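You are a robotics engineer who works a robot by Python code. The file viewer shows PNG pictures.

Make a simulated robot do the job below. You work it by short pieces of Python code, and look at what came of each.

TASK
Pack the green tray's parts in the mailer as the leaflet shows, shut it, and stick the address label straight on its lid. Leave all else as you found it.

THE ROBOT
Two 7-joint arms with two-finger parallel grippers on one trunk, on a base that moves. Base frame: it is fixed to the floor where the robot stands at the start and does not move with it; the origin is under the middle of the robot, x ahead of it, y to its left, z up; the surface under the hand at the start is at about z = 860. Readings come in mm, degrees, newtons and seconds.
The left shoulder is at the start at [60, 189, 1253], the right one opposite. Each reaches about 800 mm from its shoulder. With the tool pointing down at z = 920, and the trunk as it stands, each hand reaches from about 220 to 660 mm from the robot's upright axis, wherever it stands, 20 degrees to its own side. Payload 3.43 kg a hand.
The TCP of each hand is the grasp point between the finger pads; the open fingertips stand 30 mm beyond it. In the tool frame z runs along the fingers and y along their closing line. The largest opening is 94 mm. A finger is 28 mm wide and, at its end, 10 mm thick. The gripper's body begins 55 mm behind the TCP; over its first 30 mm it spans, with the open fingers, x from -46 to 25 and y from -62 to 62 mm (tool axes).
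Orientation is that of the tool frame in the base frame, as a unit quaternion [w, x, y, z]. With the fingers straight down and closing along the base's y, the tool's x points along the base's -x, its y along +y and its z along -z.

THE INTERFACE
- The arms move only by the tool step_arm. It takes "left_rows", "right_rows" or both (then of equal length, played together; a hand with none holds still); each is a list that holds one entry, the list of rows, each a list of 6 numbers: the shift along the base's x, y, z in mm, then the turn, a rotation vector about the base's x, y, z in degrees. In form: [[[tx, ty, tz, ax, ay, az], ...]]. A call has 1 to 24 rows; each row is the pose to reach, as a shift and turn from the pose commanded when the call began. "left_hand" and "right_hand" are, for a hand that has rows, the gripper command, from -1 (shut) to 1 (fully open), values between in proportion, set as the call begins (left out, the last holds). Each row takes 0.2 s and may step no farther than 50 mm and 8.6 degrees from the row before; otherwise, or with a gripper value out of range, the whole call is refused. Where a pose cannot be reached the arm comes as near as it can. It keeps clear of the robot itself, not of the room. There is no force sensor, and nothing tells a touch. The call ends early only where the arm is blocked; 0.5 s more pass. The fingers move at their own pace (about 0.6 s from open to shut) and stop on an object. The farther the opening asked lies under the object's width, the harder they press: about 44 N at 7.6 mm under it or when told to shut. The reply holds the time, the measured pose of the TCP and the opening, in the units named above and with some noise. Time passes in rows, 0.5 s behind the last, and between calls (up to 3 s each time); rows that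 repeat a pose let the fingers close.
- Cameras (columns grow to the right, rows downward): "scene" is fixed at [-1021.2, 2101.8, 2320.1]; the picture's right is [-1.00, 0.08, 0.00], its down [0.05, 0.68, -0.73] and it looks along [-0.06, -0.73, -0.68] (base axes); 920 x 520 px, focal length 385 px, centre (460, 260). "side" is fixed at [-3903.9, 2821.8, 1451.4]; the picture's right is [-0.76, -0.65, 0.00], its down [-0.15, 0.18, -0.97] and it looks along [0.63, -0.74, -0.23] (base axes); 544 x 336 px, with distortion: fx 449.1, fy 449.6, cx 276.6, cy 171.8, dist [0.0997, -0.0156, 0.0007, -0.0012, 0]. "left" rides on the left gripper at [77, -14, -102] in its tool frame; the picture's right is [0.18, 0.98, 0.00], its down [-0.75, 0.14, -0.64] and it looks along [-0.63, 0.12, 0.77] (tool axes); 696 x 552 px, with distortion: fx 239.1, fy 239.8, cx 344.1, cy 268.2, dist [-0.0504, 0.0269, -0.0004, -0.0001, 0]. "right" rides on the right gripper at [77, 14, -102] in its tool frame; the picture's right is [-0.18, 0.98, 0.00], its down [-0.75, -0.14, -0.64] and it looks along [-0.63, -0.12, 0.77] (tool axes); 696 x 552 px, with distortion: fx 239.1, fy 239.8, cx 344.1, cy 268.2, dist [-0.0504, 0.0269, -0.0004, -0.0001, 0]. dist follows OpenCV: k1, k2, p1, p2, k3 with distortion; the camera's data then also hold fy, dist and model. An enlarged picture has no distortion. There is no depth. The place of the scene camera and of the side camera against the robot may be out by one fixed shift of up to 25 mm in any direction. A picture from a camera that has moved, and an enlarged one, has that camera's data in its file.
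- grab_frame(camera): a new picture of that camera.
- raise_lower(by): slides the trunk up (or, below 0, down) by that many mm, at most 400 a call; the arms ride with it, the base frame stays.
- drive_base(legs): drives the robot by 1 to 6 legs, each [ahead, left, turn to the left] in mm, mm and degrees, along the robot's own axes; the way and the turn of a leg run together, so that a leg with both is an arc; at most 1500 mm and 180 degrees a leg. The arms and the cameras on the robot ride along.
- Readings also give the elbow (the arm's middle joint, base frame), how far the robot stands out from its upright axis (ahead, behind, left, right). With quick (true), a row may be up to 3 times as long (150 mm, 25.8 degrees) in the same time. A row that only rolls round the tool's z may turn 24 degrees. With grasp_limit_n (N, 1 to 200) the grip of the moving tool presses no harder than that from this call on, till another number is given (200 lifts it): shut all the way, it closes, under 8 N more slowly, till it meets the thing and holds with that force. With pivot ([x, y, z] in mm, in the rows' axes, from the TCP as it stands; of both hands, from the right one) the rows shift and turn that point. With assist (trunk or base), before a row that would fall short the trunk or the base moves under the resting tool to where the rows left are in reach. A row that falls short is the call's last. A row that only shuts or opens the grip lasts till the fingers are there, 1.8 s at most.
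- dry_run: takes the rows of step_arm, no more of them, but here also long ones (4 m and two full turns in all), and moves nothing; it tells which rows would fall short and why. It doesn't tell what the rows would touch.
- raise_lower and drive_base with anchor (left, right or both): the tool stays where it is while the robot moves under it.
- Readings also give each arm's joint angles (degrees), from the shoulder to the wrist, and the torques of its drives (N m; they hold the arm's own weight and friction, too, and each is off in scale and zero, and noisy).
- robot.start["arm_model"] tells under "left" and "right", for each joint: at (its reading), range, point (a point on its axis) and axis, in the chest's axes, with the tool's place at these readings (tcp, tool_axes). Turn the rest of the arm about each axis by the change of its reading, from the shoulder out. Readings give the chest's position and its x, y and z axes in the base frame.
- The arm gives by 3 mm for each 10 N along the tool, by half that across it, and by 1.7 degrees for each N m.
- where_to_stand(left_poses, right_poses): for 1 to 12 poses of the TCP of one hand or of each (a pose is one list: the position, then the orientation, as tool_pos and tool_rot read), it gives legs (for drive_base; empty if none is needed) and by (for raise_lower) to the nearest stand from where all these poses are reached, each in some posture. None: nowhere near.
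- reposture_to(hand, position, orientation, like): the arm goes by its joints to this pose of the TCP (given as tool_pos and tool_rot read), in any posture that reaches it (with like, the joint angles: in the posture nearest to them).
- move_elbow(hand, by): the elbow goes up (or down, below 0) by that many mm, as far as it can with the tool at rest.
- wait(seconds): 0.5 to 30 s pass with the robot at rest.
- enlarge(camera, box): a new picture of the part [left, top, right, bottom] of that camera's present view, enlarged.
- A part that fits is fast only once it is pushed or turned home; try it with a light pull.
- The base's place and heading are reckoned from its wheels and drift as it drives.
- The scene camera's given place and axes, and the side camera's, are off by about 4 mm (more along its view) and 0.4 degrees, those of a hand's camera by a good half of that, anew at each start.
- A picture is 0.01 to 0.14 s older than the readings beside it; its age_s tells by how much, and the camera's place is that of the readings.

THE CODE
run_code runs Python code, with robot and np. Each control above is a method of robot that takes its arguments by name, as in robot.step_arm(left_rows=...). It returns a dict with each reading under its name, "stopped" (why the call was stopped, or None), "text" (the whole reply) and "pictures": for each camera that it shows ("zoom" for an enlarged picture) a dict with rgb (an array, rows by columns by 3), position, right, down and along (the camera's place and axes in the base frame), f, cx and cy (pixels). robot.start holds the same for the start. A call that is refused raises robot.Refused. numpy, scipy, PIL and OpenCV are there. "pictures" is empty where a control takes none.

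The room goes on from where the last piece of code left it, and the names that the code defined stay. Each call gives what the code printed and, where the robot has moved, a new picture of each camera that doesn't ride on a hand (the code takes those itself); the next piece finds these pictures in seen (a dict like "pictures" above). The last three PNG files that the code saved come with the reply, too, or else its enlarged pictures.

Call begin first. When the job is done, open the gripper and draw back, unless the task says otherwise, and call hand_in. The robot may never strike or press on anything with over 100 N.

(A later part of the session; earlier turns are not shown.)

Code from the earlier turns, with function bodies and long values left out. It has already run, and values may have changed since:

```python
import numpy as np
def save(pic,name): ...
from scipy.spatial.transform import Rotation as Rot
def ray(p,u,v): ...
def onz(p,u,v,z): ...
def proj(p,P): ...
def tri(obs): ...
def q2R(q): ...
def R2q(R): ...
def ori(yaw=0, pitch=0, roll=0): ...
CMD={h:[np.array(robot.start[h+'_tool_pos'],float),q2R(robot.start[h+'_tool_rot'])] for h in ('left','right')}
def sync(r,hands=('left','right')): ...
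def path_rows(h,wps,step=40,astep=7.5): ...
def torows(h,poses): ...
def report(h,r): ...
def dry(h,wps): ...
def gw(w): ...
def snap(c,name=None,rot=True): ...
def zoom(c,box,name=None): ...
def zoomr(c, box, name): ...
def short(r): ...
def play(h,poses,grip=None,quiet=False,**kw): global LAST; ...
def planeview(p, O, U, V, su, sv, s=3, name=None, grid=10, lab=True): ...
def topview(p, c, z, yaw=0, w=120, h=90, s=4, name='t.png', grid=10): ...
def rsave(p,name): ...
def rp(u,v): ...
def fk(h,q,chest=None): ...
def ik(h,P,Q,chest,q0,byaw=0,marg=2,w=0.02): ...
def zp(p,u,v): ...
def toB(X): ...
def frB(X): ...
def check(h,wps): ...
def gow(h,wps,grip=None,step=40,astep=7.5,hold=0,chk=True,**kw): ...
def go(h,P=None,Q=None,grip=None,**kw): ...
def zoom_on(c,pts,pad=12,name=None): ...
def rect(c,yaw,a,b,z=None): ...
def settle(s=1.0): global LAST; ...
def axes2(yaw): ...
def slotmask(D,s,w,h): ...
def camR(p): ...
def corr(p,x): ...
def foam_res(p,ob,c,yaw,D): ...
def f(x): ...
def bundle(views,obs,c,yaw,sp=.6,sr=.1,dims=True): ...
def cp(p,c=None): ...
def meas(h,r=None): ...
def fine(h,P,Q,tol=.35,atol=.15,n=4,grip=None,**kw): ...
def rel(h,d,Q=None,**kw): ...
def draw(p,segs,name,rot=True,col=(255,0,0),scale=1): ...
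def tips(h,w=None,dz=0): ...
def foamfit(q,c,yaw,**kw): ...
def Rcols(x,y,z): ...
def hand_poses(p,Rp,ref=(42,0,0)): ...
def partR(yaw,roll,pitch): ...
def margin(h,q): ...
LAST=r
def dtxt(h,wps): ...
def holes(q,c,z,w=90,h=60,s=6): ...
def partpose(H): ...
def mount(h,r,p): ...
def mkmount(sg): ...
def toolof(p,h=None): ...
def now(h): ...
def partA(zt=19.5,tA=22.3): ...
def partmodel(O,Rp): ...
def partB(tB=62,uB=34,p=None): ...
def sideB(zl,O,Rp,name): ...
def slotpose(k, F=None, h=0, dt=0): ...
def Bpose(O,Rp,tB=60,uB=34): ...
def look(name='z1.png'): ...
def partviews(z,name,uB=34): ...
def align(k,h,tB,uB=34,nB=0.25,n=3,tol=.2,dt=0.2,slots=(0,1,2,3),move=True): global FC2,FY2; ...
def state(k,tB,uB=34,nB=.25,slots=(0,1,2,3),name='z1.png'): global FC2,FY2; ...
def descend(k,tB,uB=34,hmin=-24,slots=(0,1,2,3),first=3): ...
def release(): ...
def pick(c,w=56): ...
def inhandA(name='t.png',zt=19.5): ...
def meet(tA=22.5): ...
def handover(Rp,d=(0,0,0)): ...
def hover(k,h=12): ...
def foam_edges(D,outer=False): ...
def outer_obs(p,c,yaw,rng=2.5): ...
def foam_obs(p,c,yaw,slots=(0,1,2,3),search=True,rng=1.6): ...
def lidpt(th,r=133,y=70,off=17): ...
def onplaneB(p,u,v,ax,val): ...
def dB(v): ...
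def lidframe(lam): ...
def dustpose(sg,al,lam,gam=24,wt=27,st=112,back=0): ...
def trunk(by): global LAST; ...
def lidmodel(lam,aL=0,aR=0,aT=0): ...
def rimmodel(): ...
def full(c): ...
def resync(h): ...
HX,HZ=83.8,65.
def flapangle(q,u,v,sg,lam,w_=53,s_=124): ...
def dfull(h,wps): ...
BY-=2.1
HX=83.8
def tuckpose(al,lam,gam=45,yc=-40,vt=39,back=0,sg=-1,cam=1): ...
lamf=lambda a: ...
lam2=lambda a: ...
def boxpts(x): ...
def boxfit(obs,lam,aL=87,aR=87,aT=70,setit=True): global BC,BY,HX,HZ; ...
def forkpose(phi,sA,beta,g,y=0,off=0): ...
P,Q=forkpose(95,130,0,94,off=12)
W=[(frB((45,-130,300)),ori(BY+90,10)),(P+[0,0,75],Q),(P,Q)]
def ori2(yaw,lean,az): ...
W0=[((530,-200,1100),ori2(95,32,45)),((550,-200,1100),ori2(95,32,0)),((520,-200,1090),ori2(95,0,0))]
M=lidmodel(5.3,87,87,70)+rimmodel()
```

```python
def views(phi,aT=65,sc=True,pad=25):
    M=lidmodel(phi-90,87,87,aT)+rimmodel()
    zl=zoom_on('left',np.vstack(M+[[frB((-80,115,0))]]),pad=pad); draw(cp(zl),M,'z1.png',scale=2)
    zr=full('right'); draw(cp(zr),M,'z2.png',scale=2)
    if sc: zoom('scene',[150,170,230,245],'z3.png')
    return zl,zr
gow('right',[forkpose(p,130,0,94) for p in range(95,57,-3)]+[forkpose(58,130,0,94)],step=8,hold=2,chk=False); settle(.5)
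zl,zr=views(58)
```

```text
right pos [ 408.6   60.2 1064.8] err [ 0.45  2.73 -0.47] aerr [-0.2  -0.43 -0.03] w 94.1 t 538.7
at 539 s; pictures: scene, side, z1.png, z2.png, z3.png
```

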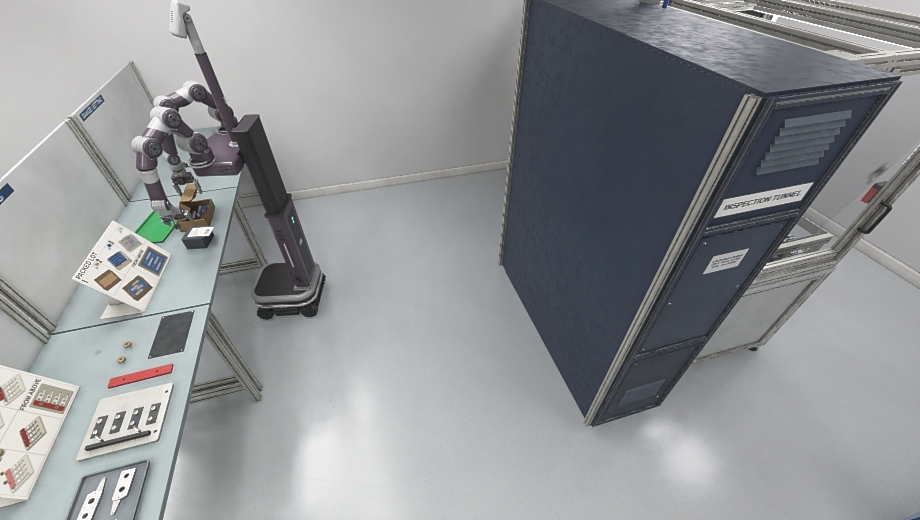

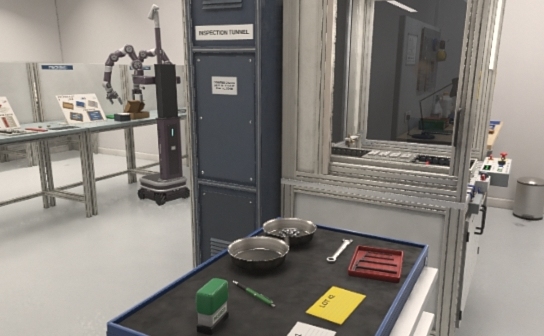

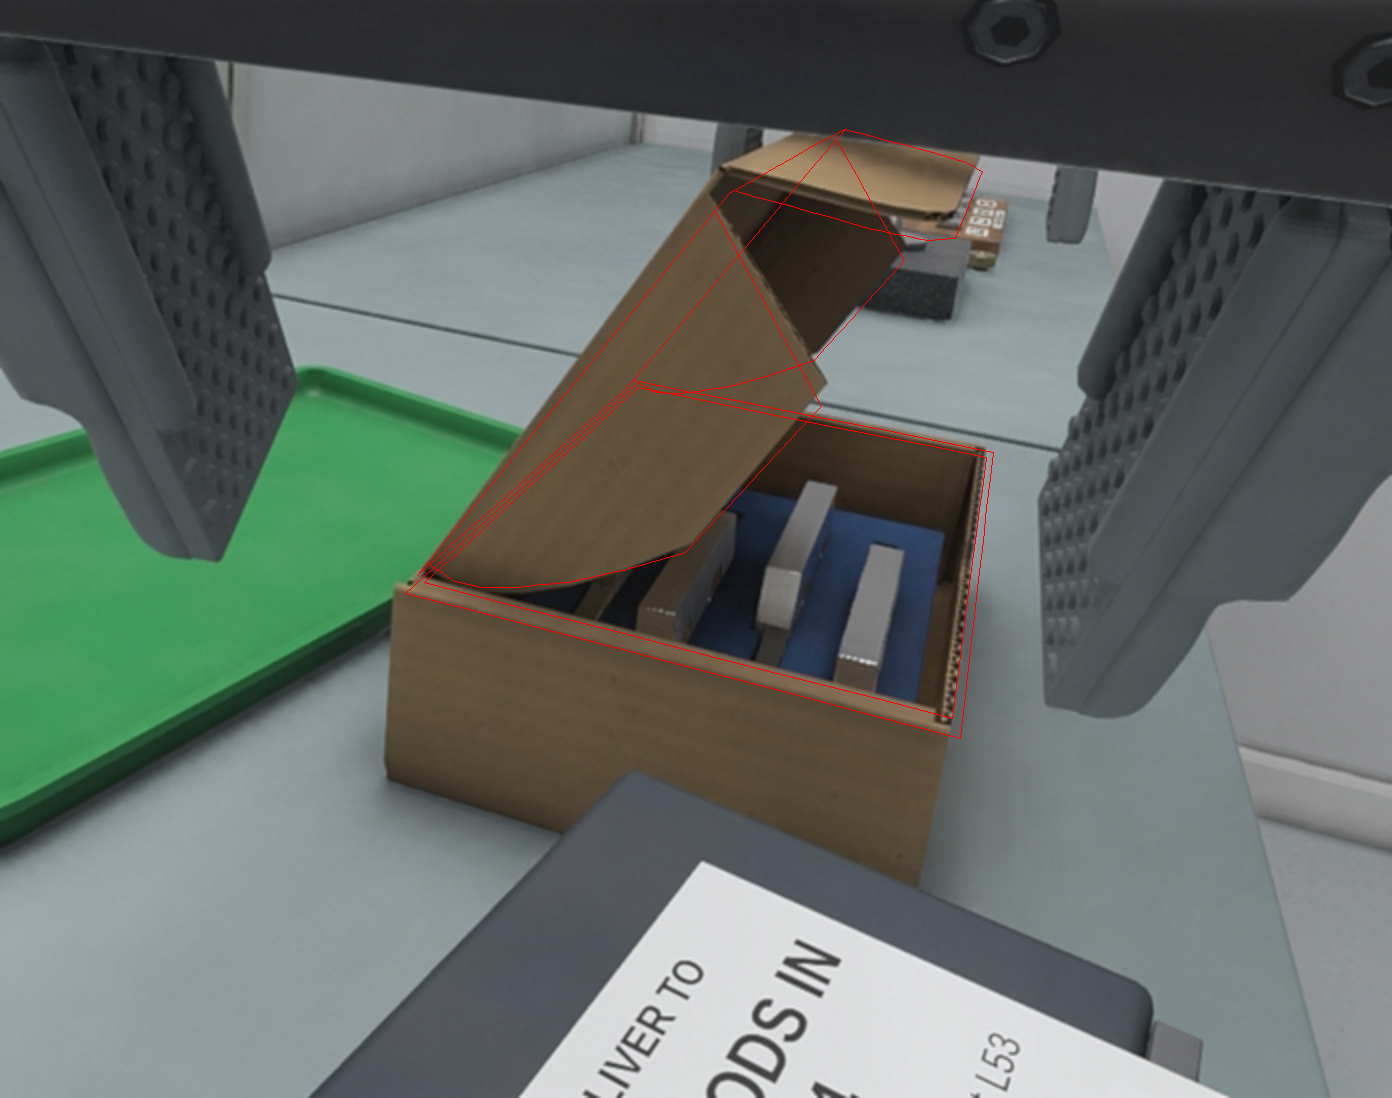

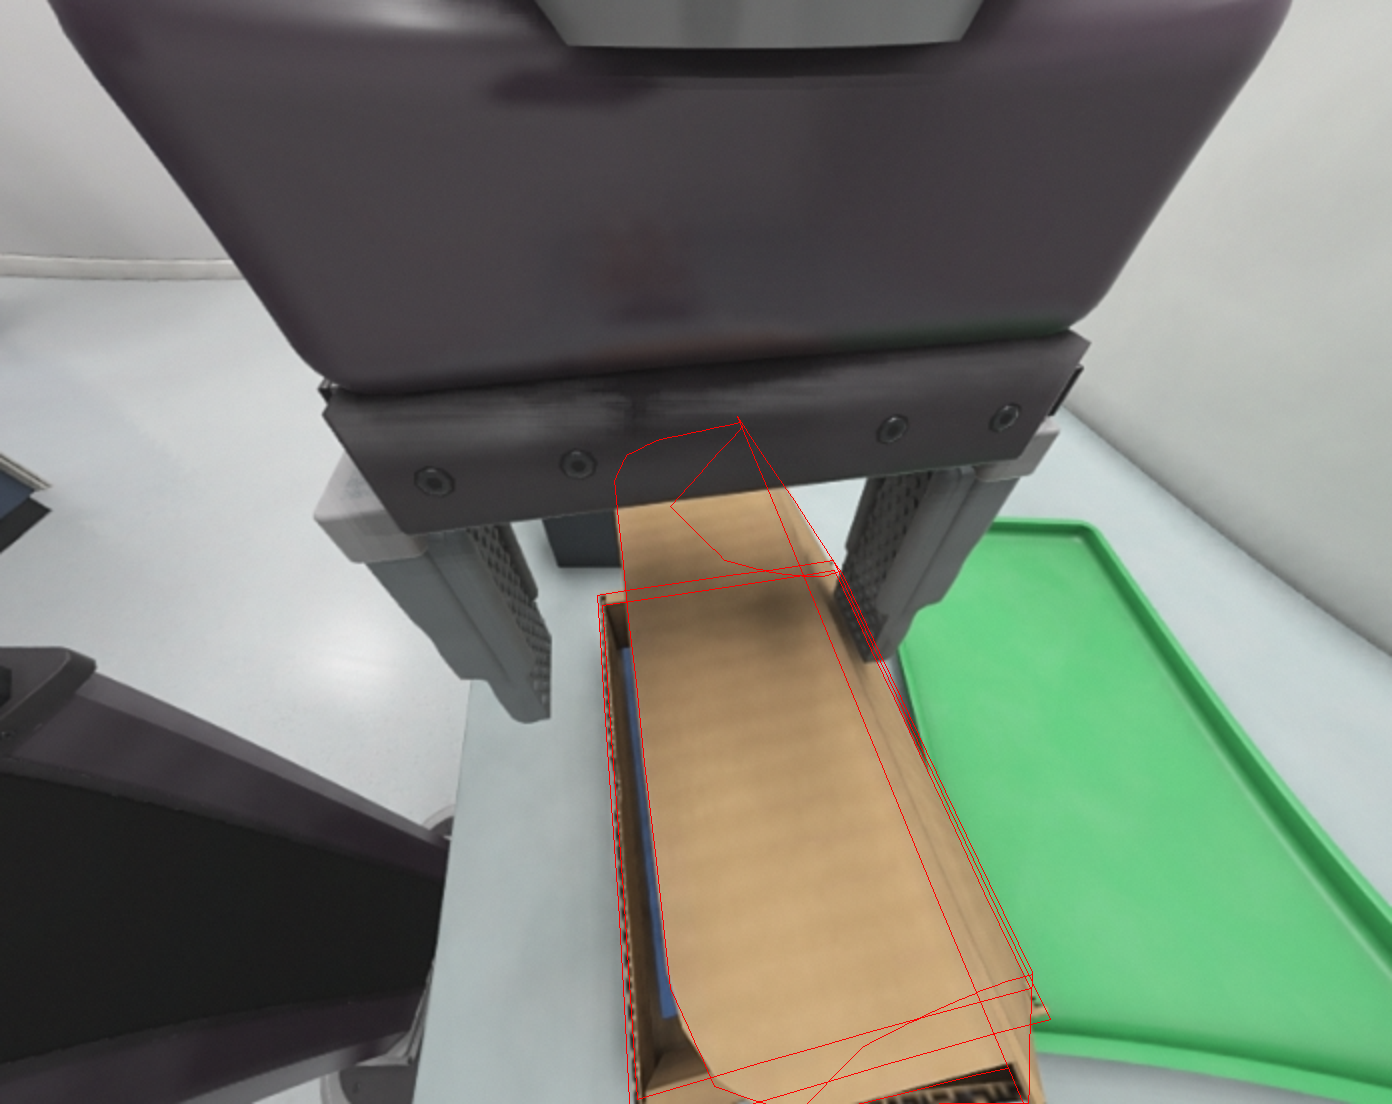

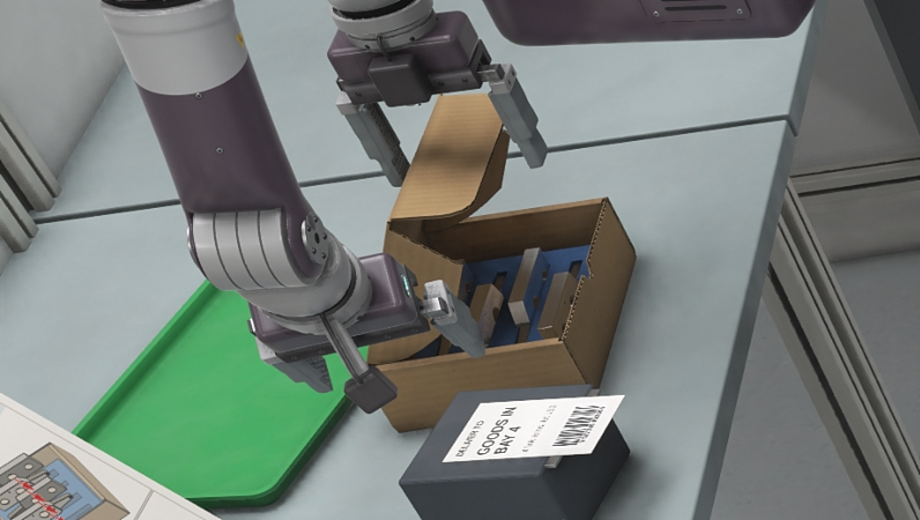

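```python
print(LAST['right_joint torques'])
for p0,p1 in ((58,50),(50,43),(43,36)):
    gow('right',[forkpose(p,130,0,94) for p in np.linspace(p0,p1,4)[1:]],step=8,hold=2,chk=False); print(LAST['right_joint torques'])
settle(.5); zl,zr=views(37.5)
```

```text
[-0.87, -10.58, -6.66, -1.14, 0.12, 0.32, -0.06]
right pos [ 394.4   56.6 1054.1] err [ 0.69  2.34 -0.68] aerr [-0.2  -0.43 -0.03] w 94.1 t 540.3 
[-0.85, -9.88, -6.61, -0.91, 0.17, 0.43, -0.08]
right pos [ 382.8   53.4 1043.7] err [ 0.45  1.67 -0.28] aerr [-0.13 -0.34 -0.19] w 94.1 t 541.4 
[-0.86, -10.57, -5.67, -0.18, 0.15, 0.52, -0.05]
right pos [ 372.5   51.7 1030.5] err [ 0.15  2.19 -1.35] aerr [-0.13 -0.34 -0.19] w 94.1 t 542.5 
[-0.63, -9.86, -6.22, -0.37, 0.12, 0.27, -0.05]
at 543 s; pictures: scene, side, z1.png, z2.png, z3.png
```

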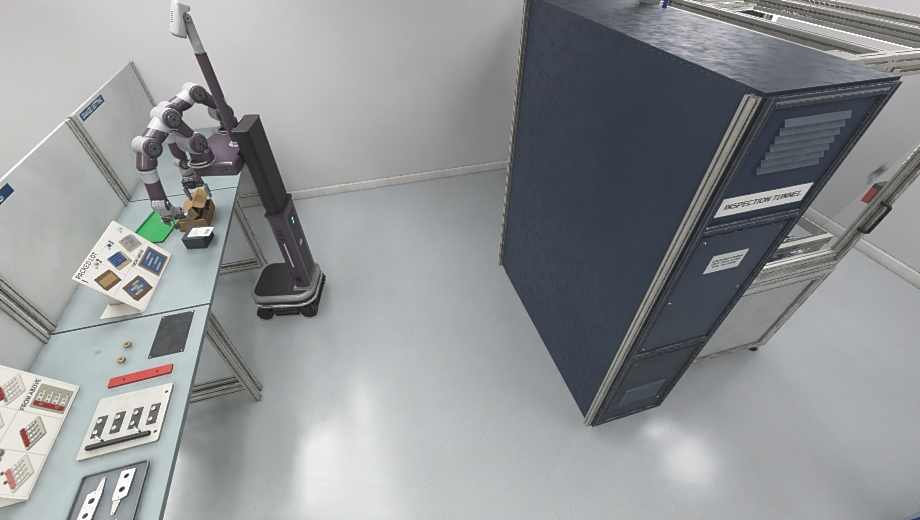

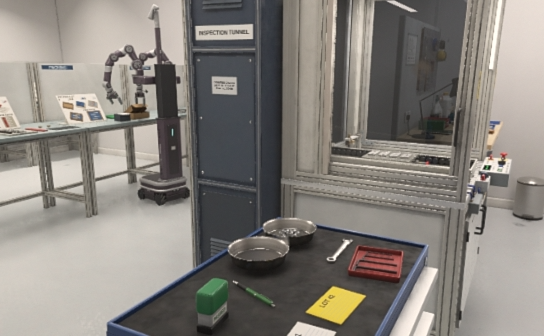

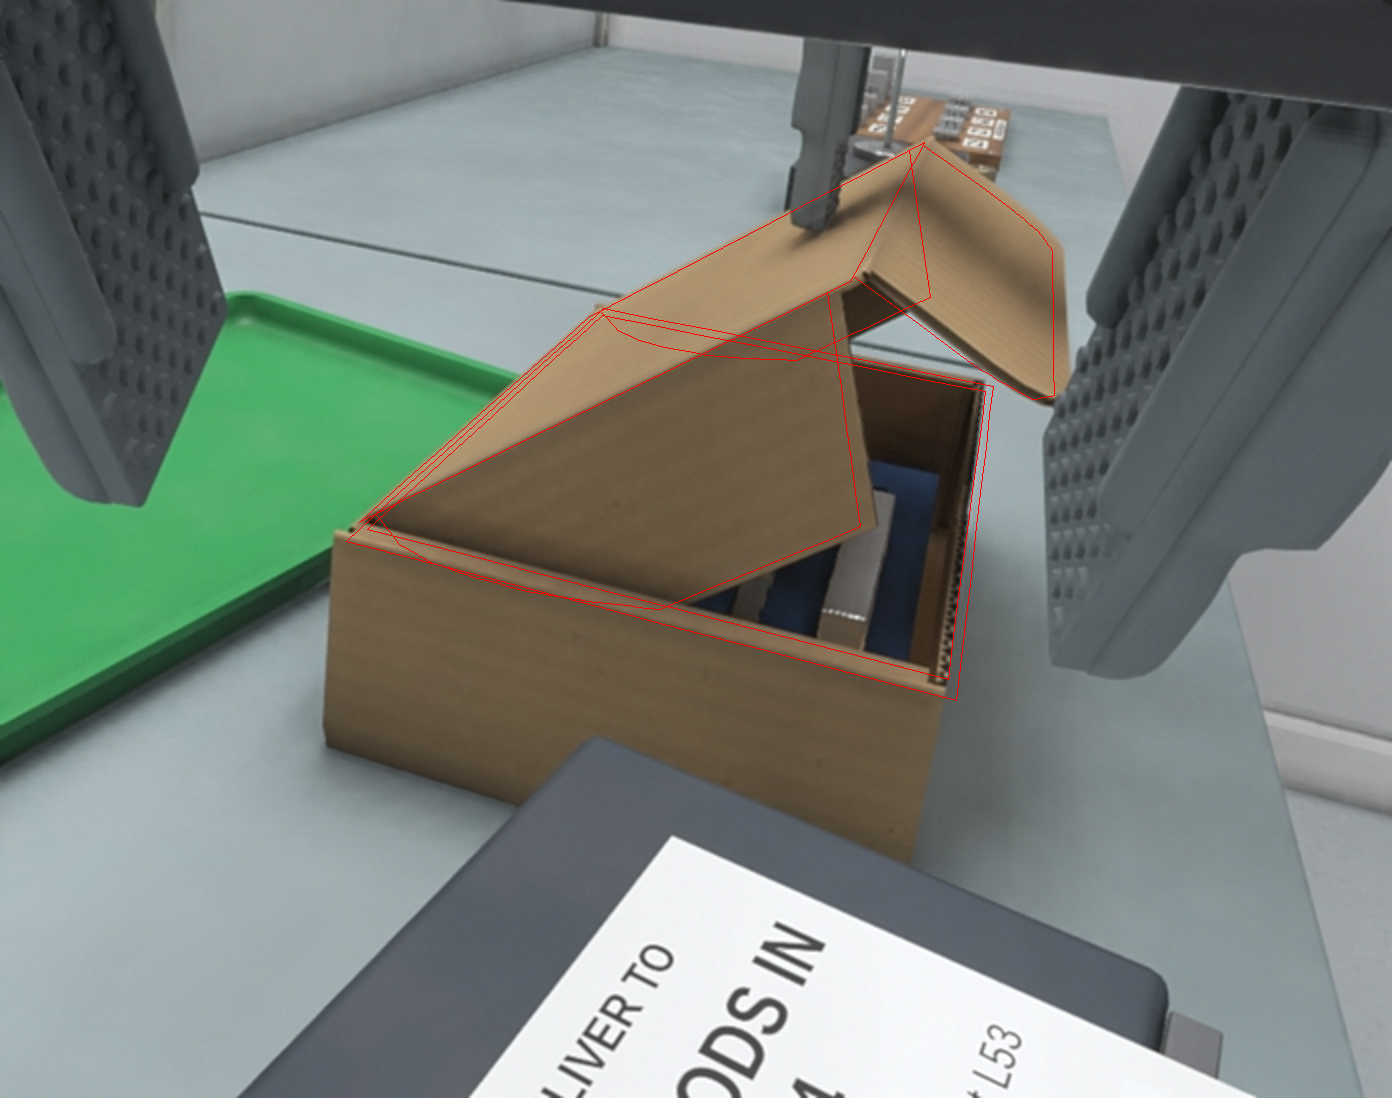

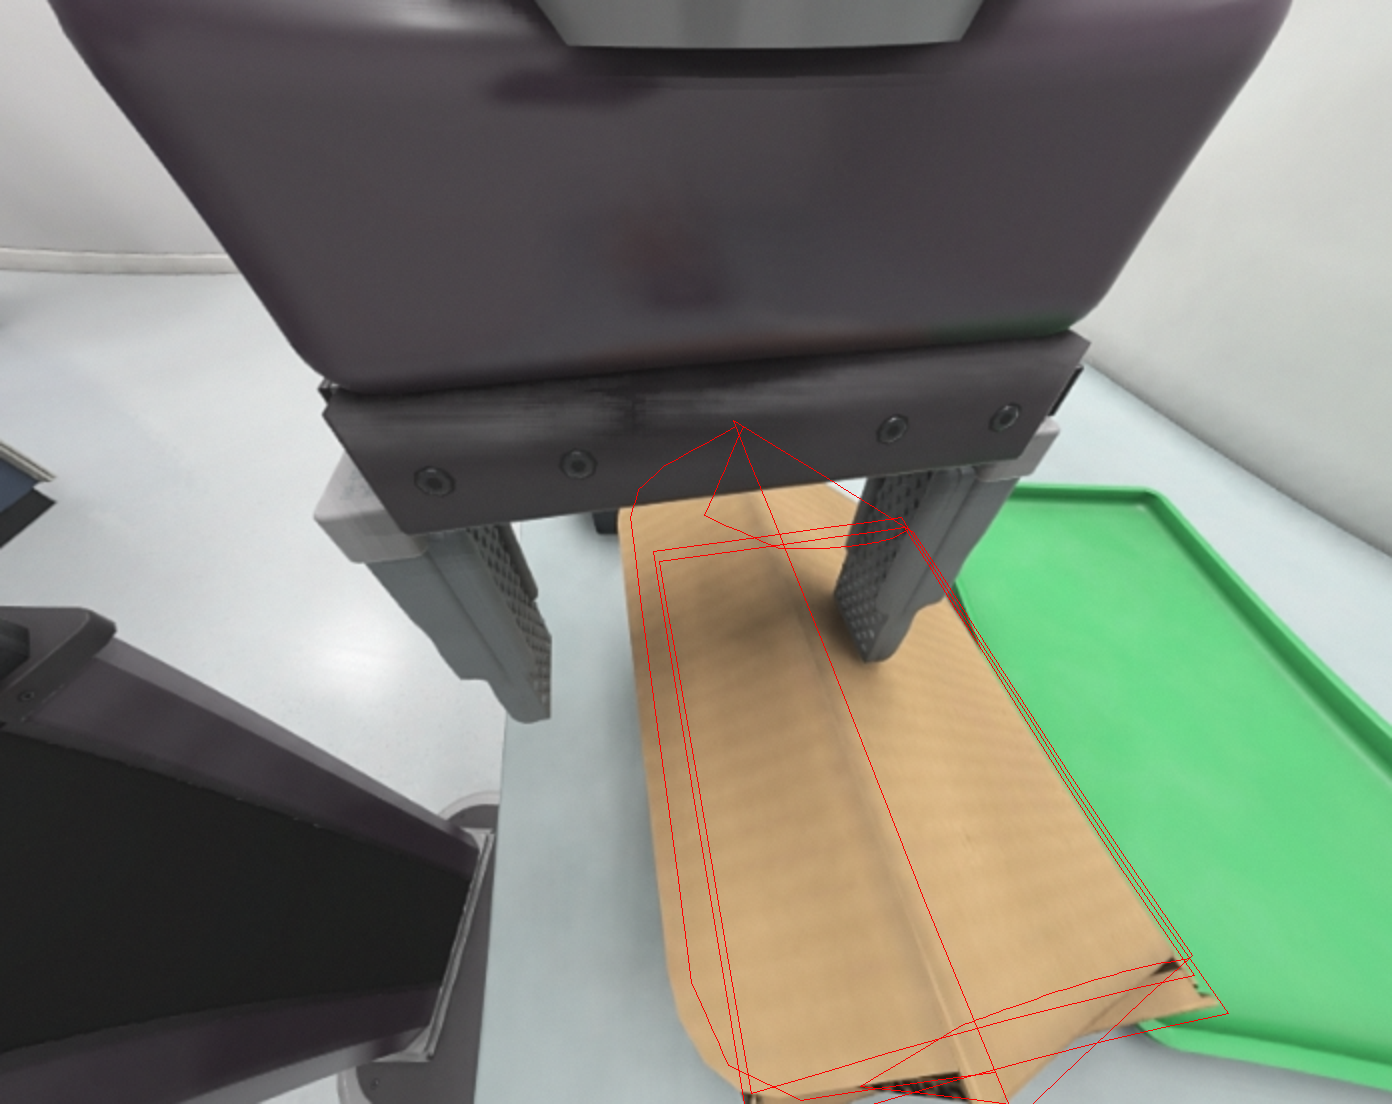

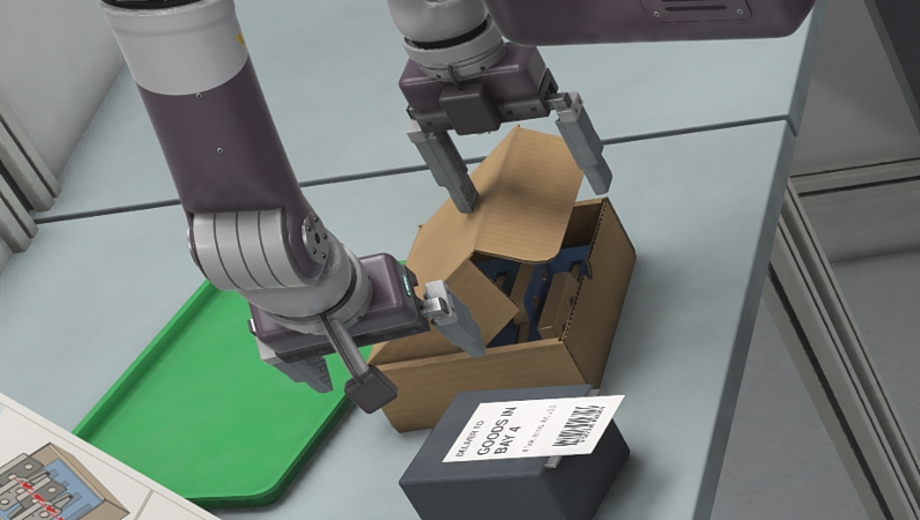

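```python
a_,b_=cp(zl),cp(zr)
x=boxfit([(a_,'FL',945,696),(a_,'BL',335,537),(a_,'BbL',326,743),(a_,'FR',983,382),(a_,'BR',597,305),(a_,'DL',877,526),(a_,'CL',866,276),(a_,'CR',932,140)],-53,aT=65,setit=False)
def pinchgeo(phi,al,a=55,b=38):
    p=np.radians(phi); t=np.radians(al-phi)
    sd=np.array([-np.cos(p),np.sin(p)]); no=np.array([np.sin(p),np.cos(p)])
    f=np.array([-np.cos(t),-np.sin(t)]); fo=np.array([-np.sin(t),np.cos(t)])
    A=sd*(150-a)+no*1.5; B=sd*150+f*b+fo*1.5; d=B-A
    return np.degrees(np.arctan2(-d[1],-d[0])),np.linalg.norm(d),sd*150+f*56
for ph,al in [(36,65),(30,65),(28,80),(27,95),(27,103),(22,103),(16,103),(12,100)]: print(ph,al,pinchgeo(ph,al))
```

```text
[444.35  64.48  12.62  73.9   64.36 -52.14  86.18  87.    65.  ] [('FL', 0.5), ('BL', 0.6), ('BbL', 0.8), ('FR', 0.3), ('BR', 0.3), ('DL', 0.4), ('CL', 0.5), ('CR', 0.1)]
36 65 (np.float64(-10.009789876988561), np.float64(80.56675756465266), array([-170.33,   61.02]))
30 65 (np.float64(-4.009789876988568), np.float64(80.56675756465263), array([-175.78,   42.88]))
28 80 (np.float64(3.5061387305442127), np.float64(73.98195272455763), array([-166.92,   26.29]))
27 95 (np.float64(9.592649910706653), np.float64(66.23835382106617), array([-154.63,   16.18]))
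27 103 (np.float64(12.046170795845319), np.float64(61.69332314490986), array([-147.2 ,   13.76]))
22 103 (np.float64(17.046170795845303), np.float64(61.69332314490992), array([-147.84,    0.88]))
16 103 (np.float64(23.046170795845303), np.float64(61.69332314490988), array([-147.12,  -14.58]))
12 100 (np.float64(26.152150383229493), np.float64(63.42864807988689), array([-148.68,  -24.78]))
at 543 s; pictures: none, as the robot has not moved
```

```python
BC=np.array([442.5,64.7,860]); BY=12.55; HX=75.5; HZ=64.3; resync('right')
A=toB(CMD['right'][0])+[47,0,-30]-[HX,0,HZ]; print(A,np.hypot(A[0],A[2]),np.degrees(np.arctan2(A[2],-A[0])))
W=[forkpose(36,115,-4,94),forkpose(35,105,-7,94),forkpose(33,95,-7,94),forkpose(31,95,-5,94)]
print(dfull('right',W+[forkpose(ph,95,*pinchgeo(ph,al)[:2]) for ph,al in [(28,80),(27,103),(16,103),(12,100)]]))
gow('right',W,step=5,astep=3,hold=2,chk=False); settle(.5); zl,zr=views(32)
```

```text
[-99.56   1.35  77.43] 126.12621296091719 37.87320257940908
every row is in reach
right pos [ 394.2   54.7 1009.4] err [-0.11  0.73  0.9 ] aerr [-0.03  0.14  0.13] w 94.1 t 545.8
at 546 s; pictures: scene, side, z1.png, z2.png, z3.png
```

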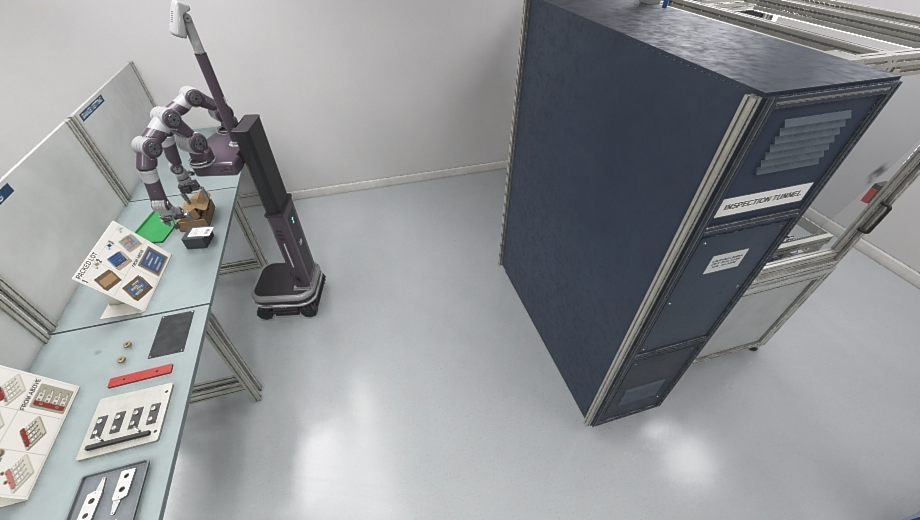

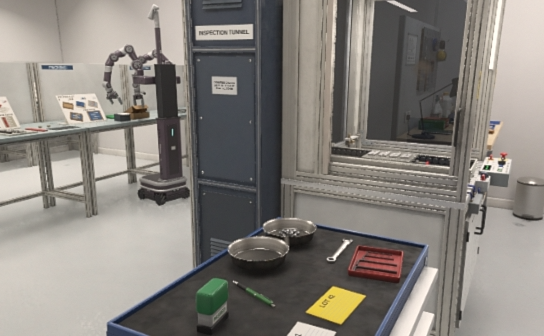

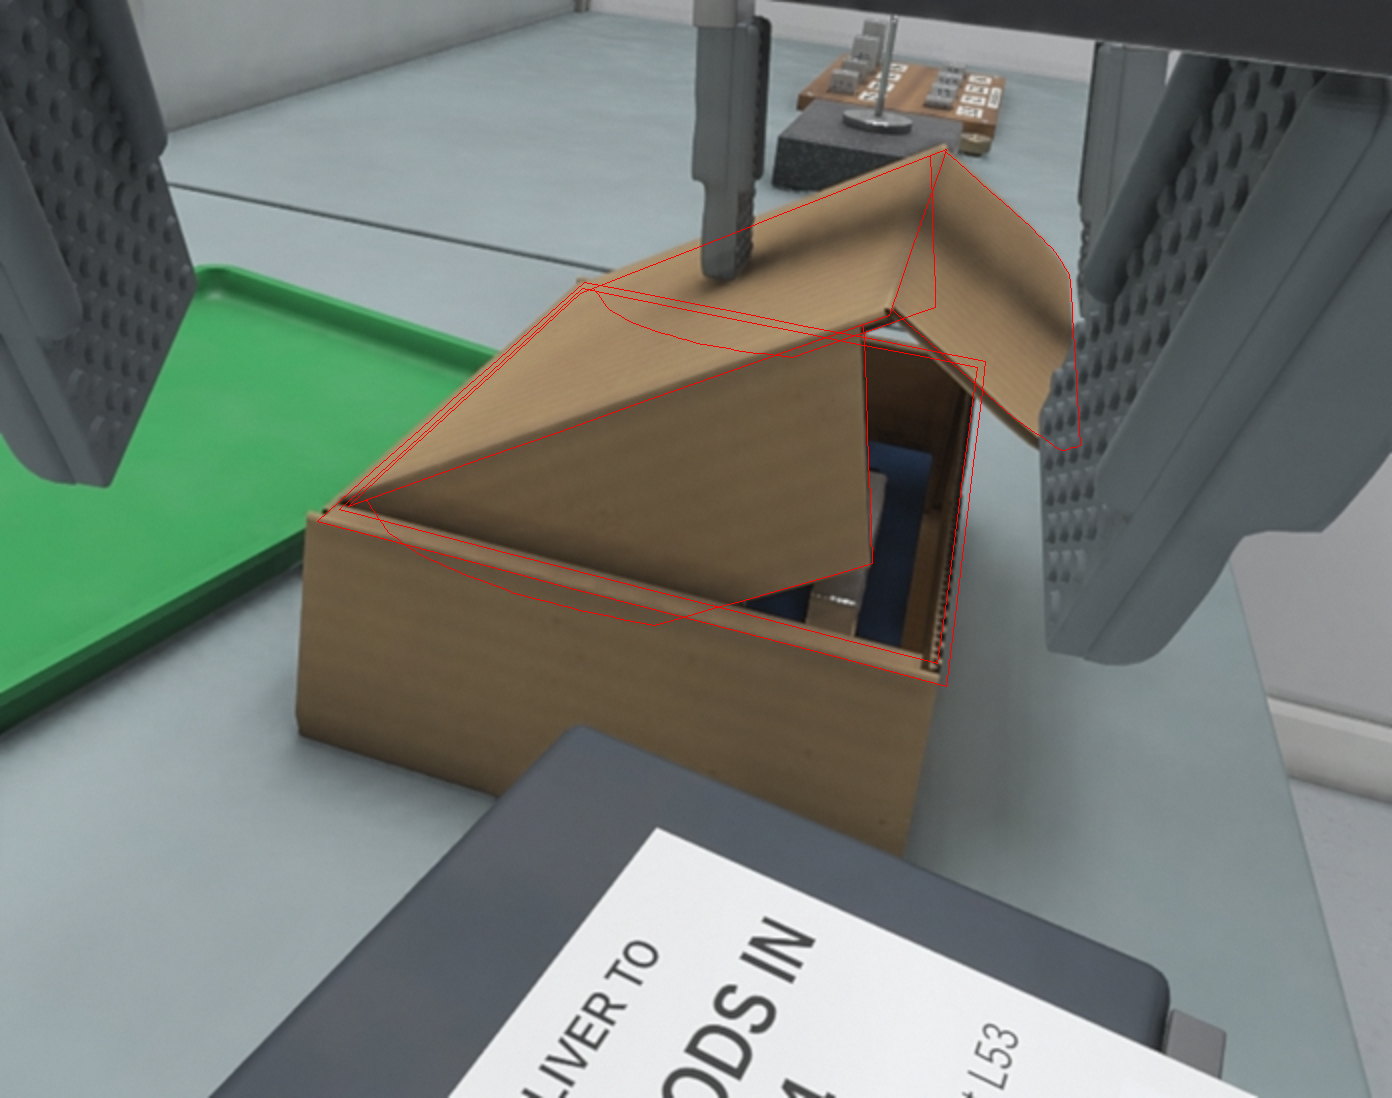

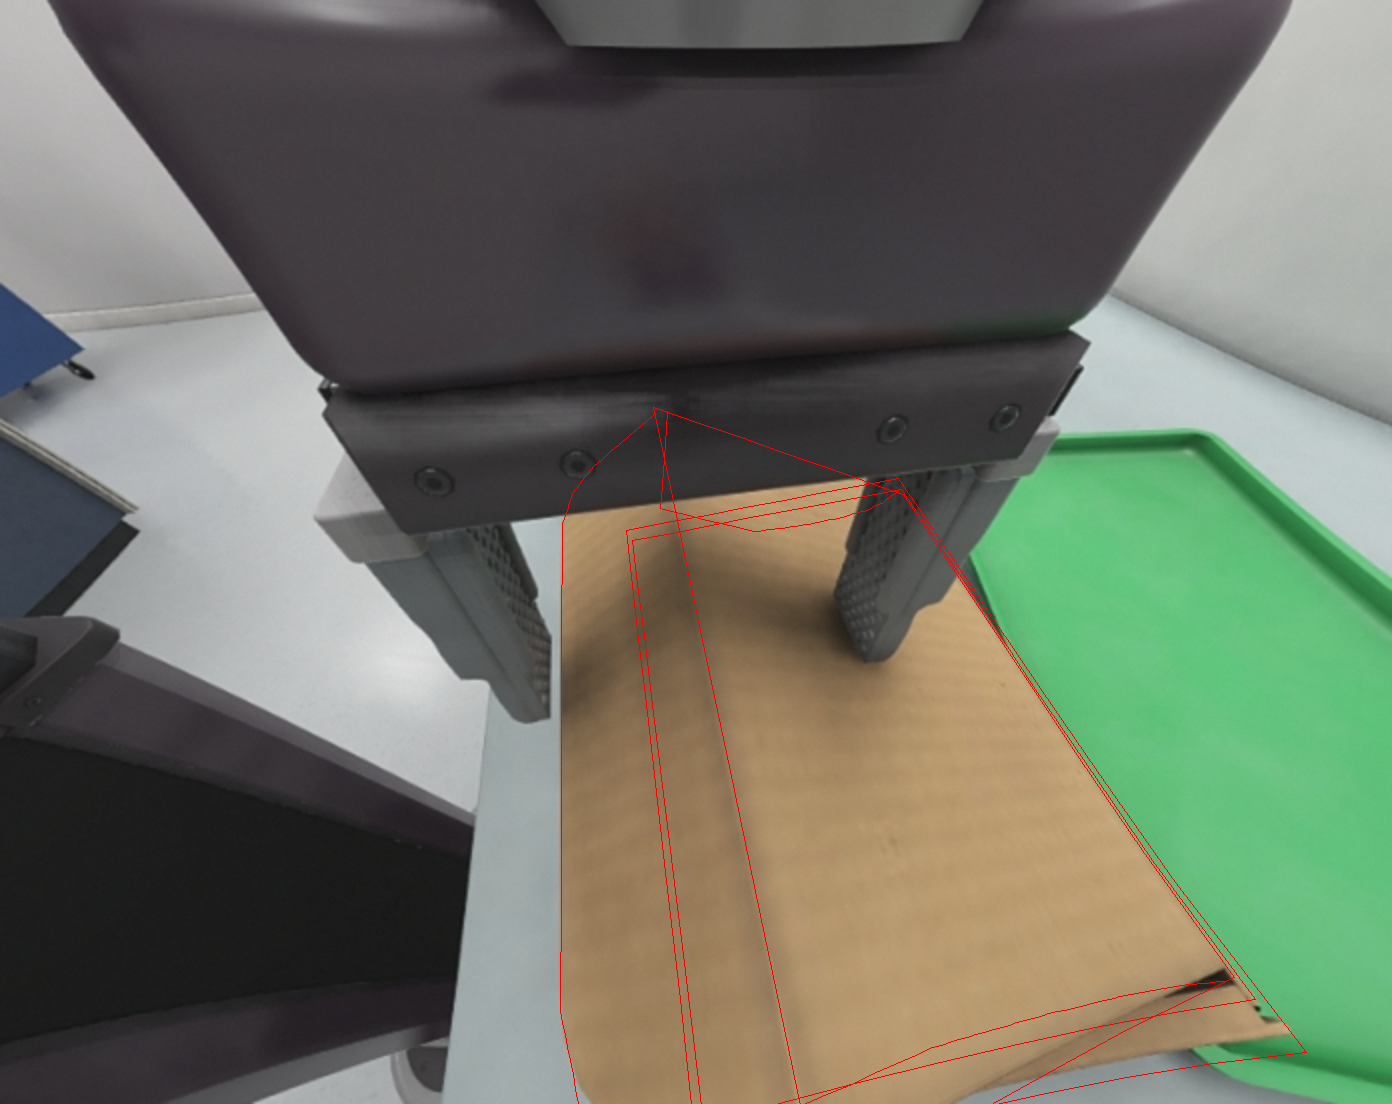

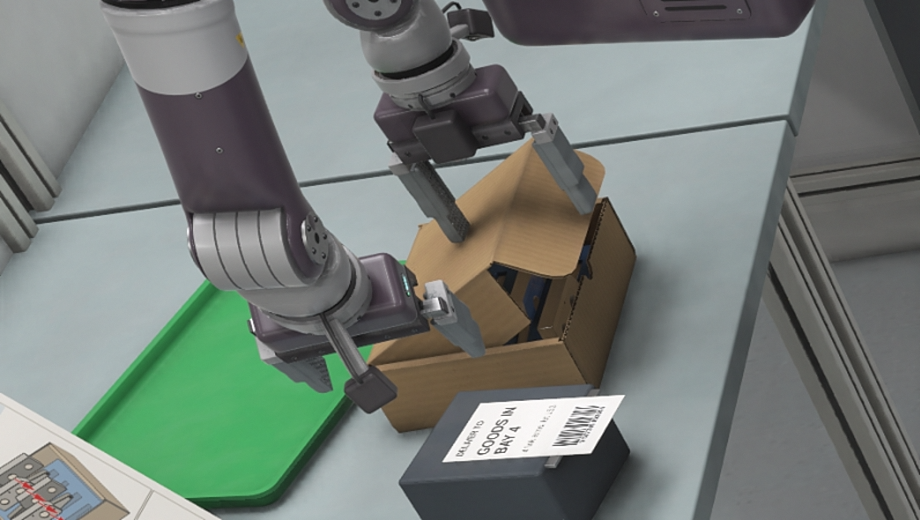

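```python
rel('left',dB((-35,0,0)),step=20)
def pinch(ph,al,dg=0,sA=95,**kw):
    b,g=pinchgeo(ph,al,a=150-sA); g+=dg
    return go('right',*forkpose(ph,sA,b,g),grip=gw(g),step=4,astep=2.5,hold=2,chk=False,**kw)
pinch(31,65,dg=7); pinch(31,65); pinch(30,73); pinch(29,81); pinch(28,88); settle(.5)
print(LAST['right_joint torques'])
zl,zr=views(29,88)
```

```text
left pos [ 309.8  337.4 1058.4] err [-0.03  1.29 -0.08] aerr [ 0.08 -0.16  0.17] w 93.9 t 547.7 
Traceback (most recent call last):
  File "code105", line 6, in <module>
    pinch(31,65,dg=7); pinch(31,65); pinch(30,73); pinch(29,81); pinch(28,88); settle(.5)
    ~~~~~^^^^^^^^^^^^
  File "code105", line 4, in pinch
    b,g=pinchgeo(ph,al,a=150-sA); g+=dg
    ^^^
ValueError: too many values to unpack (expected 2)
at 548 s; pictures: scene, side
```

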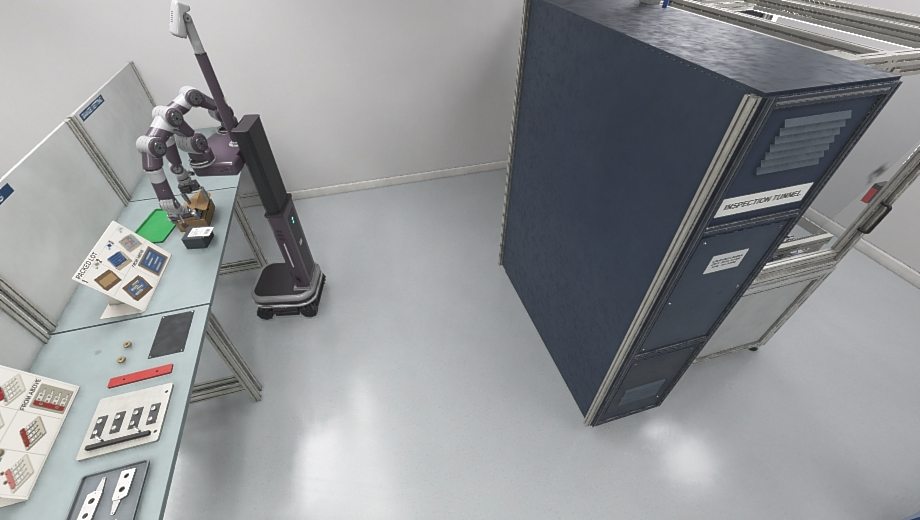

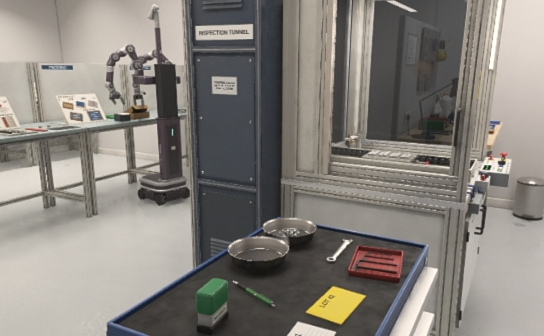

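```python
def pinch(ph,al,dg=0,sA=95,**kw):
    b,g,_=pinchgeo(ph,al,a=150-sA); g+=dg
    return go('right',*forkpose(ph,sA,b,g),grip=gw(g),step=4,astep=2.5,hold=2,chk=False,**kw)
pinch(31,65,dg=7); pinch(31,65); pinch(30,73); pinch(29,81); pinch(28,88); settle(.5)
print(LAST['right_joint torques'])
zl,zr=views(29,88)
```

```text
right pos [ 397.1   56.  1009.2] err [-0.35  1.33  0.98] aerr [-0.19  0.11  0.14] w 87.9 t 548.4 
right pos [ 399.9   55.1 1008.8] err [-0.95 -0.33  0.88] aerr [-0.1   0.04  0.13] w 81.1 t 549.1 
right pos [ 398.7   55.3 1004.4] err [-0.77  0.18  0.61] aerr [-0.08  0.27  0.2 ] w 77.1 t 550.0 
right pos [ 398.8   56.1 1000.3] err [0.29 1.19 0.5 ] aerr [-0.45  0.45  0.1 ] w 73.3 t 551.0 
right pos [397.2  55.  995.9] err [-0.65  0.24 -0.31] aerr [-0.32  0.3   0.12] w 70.8 t 551.9 
[-0.32, -11.36, -7.58, -2.41, 0.05, -0.36, -0.04]
at 552 s; pictures: scene, side, z1.png, z2.png, z3.png
```

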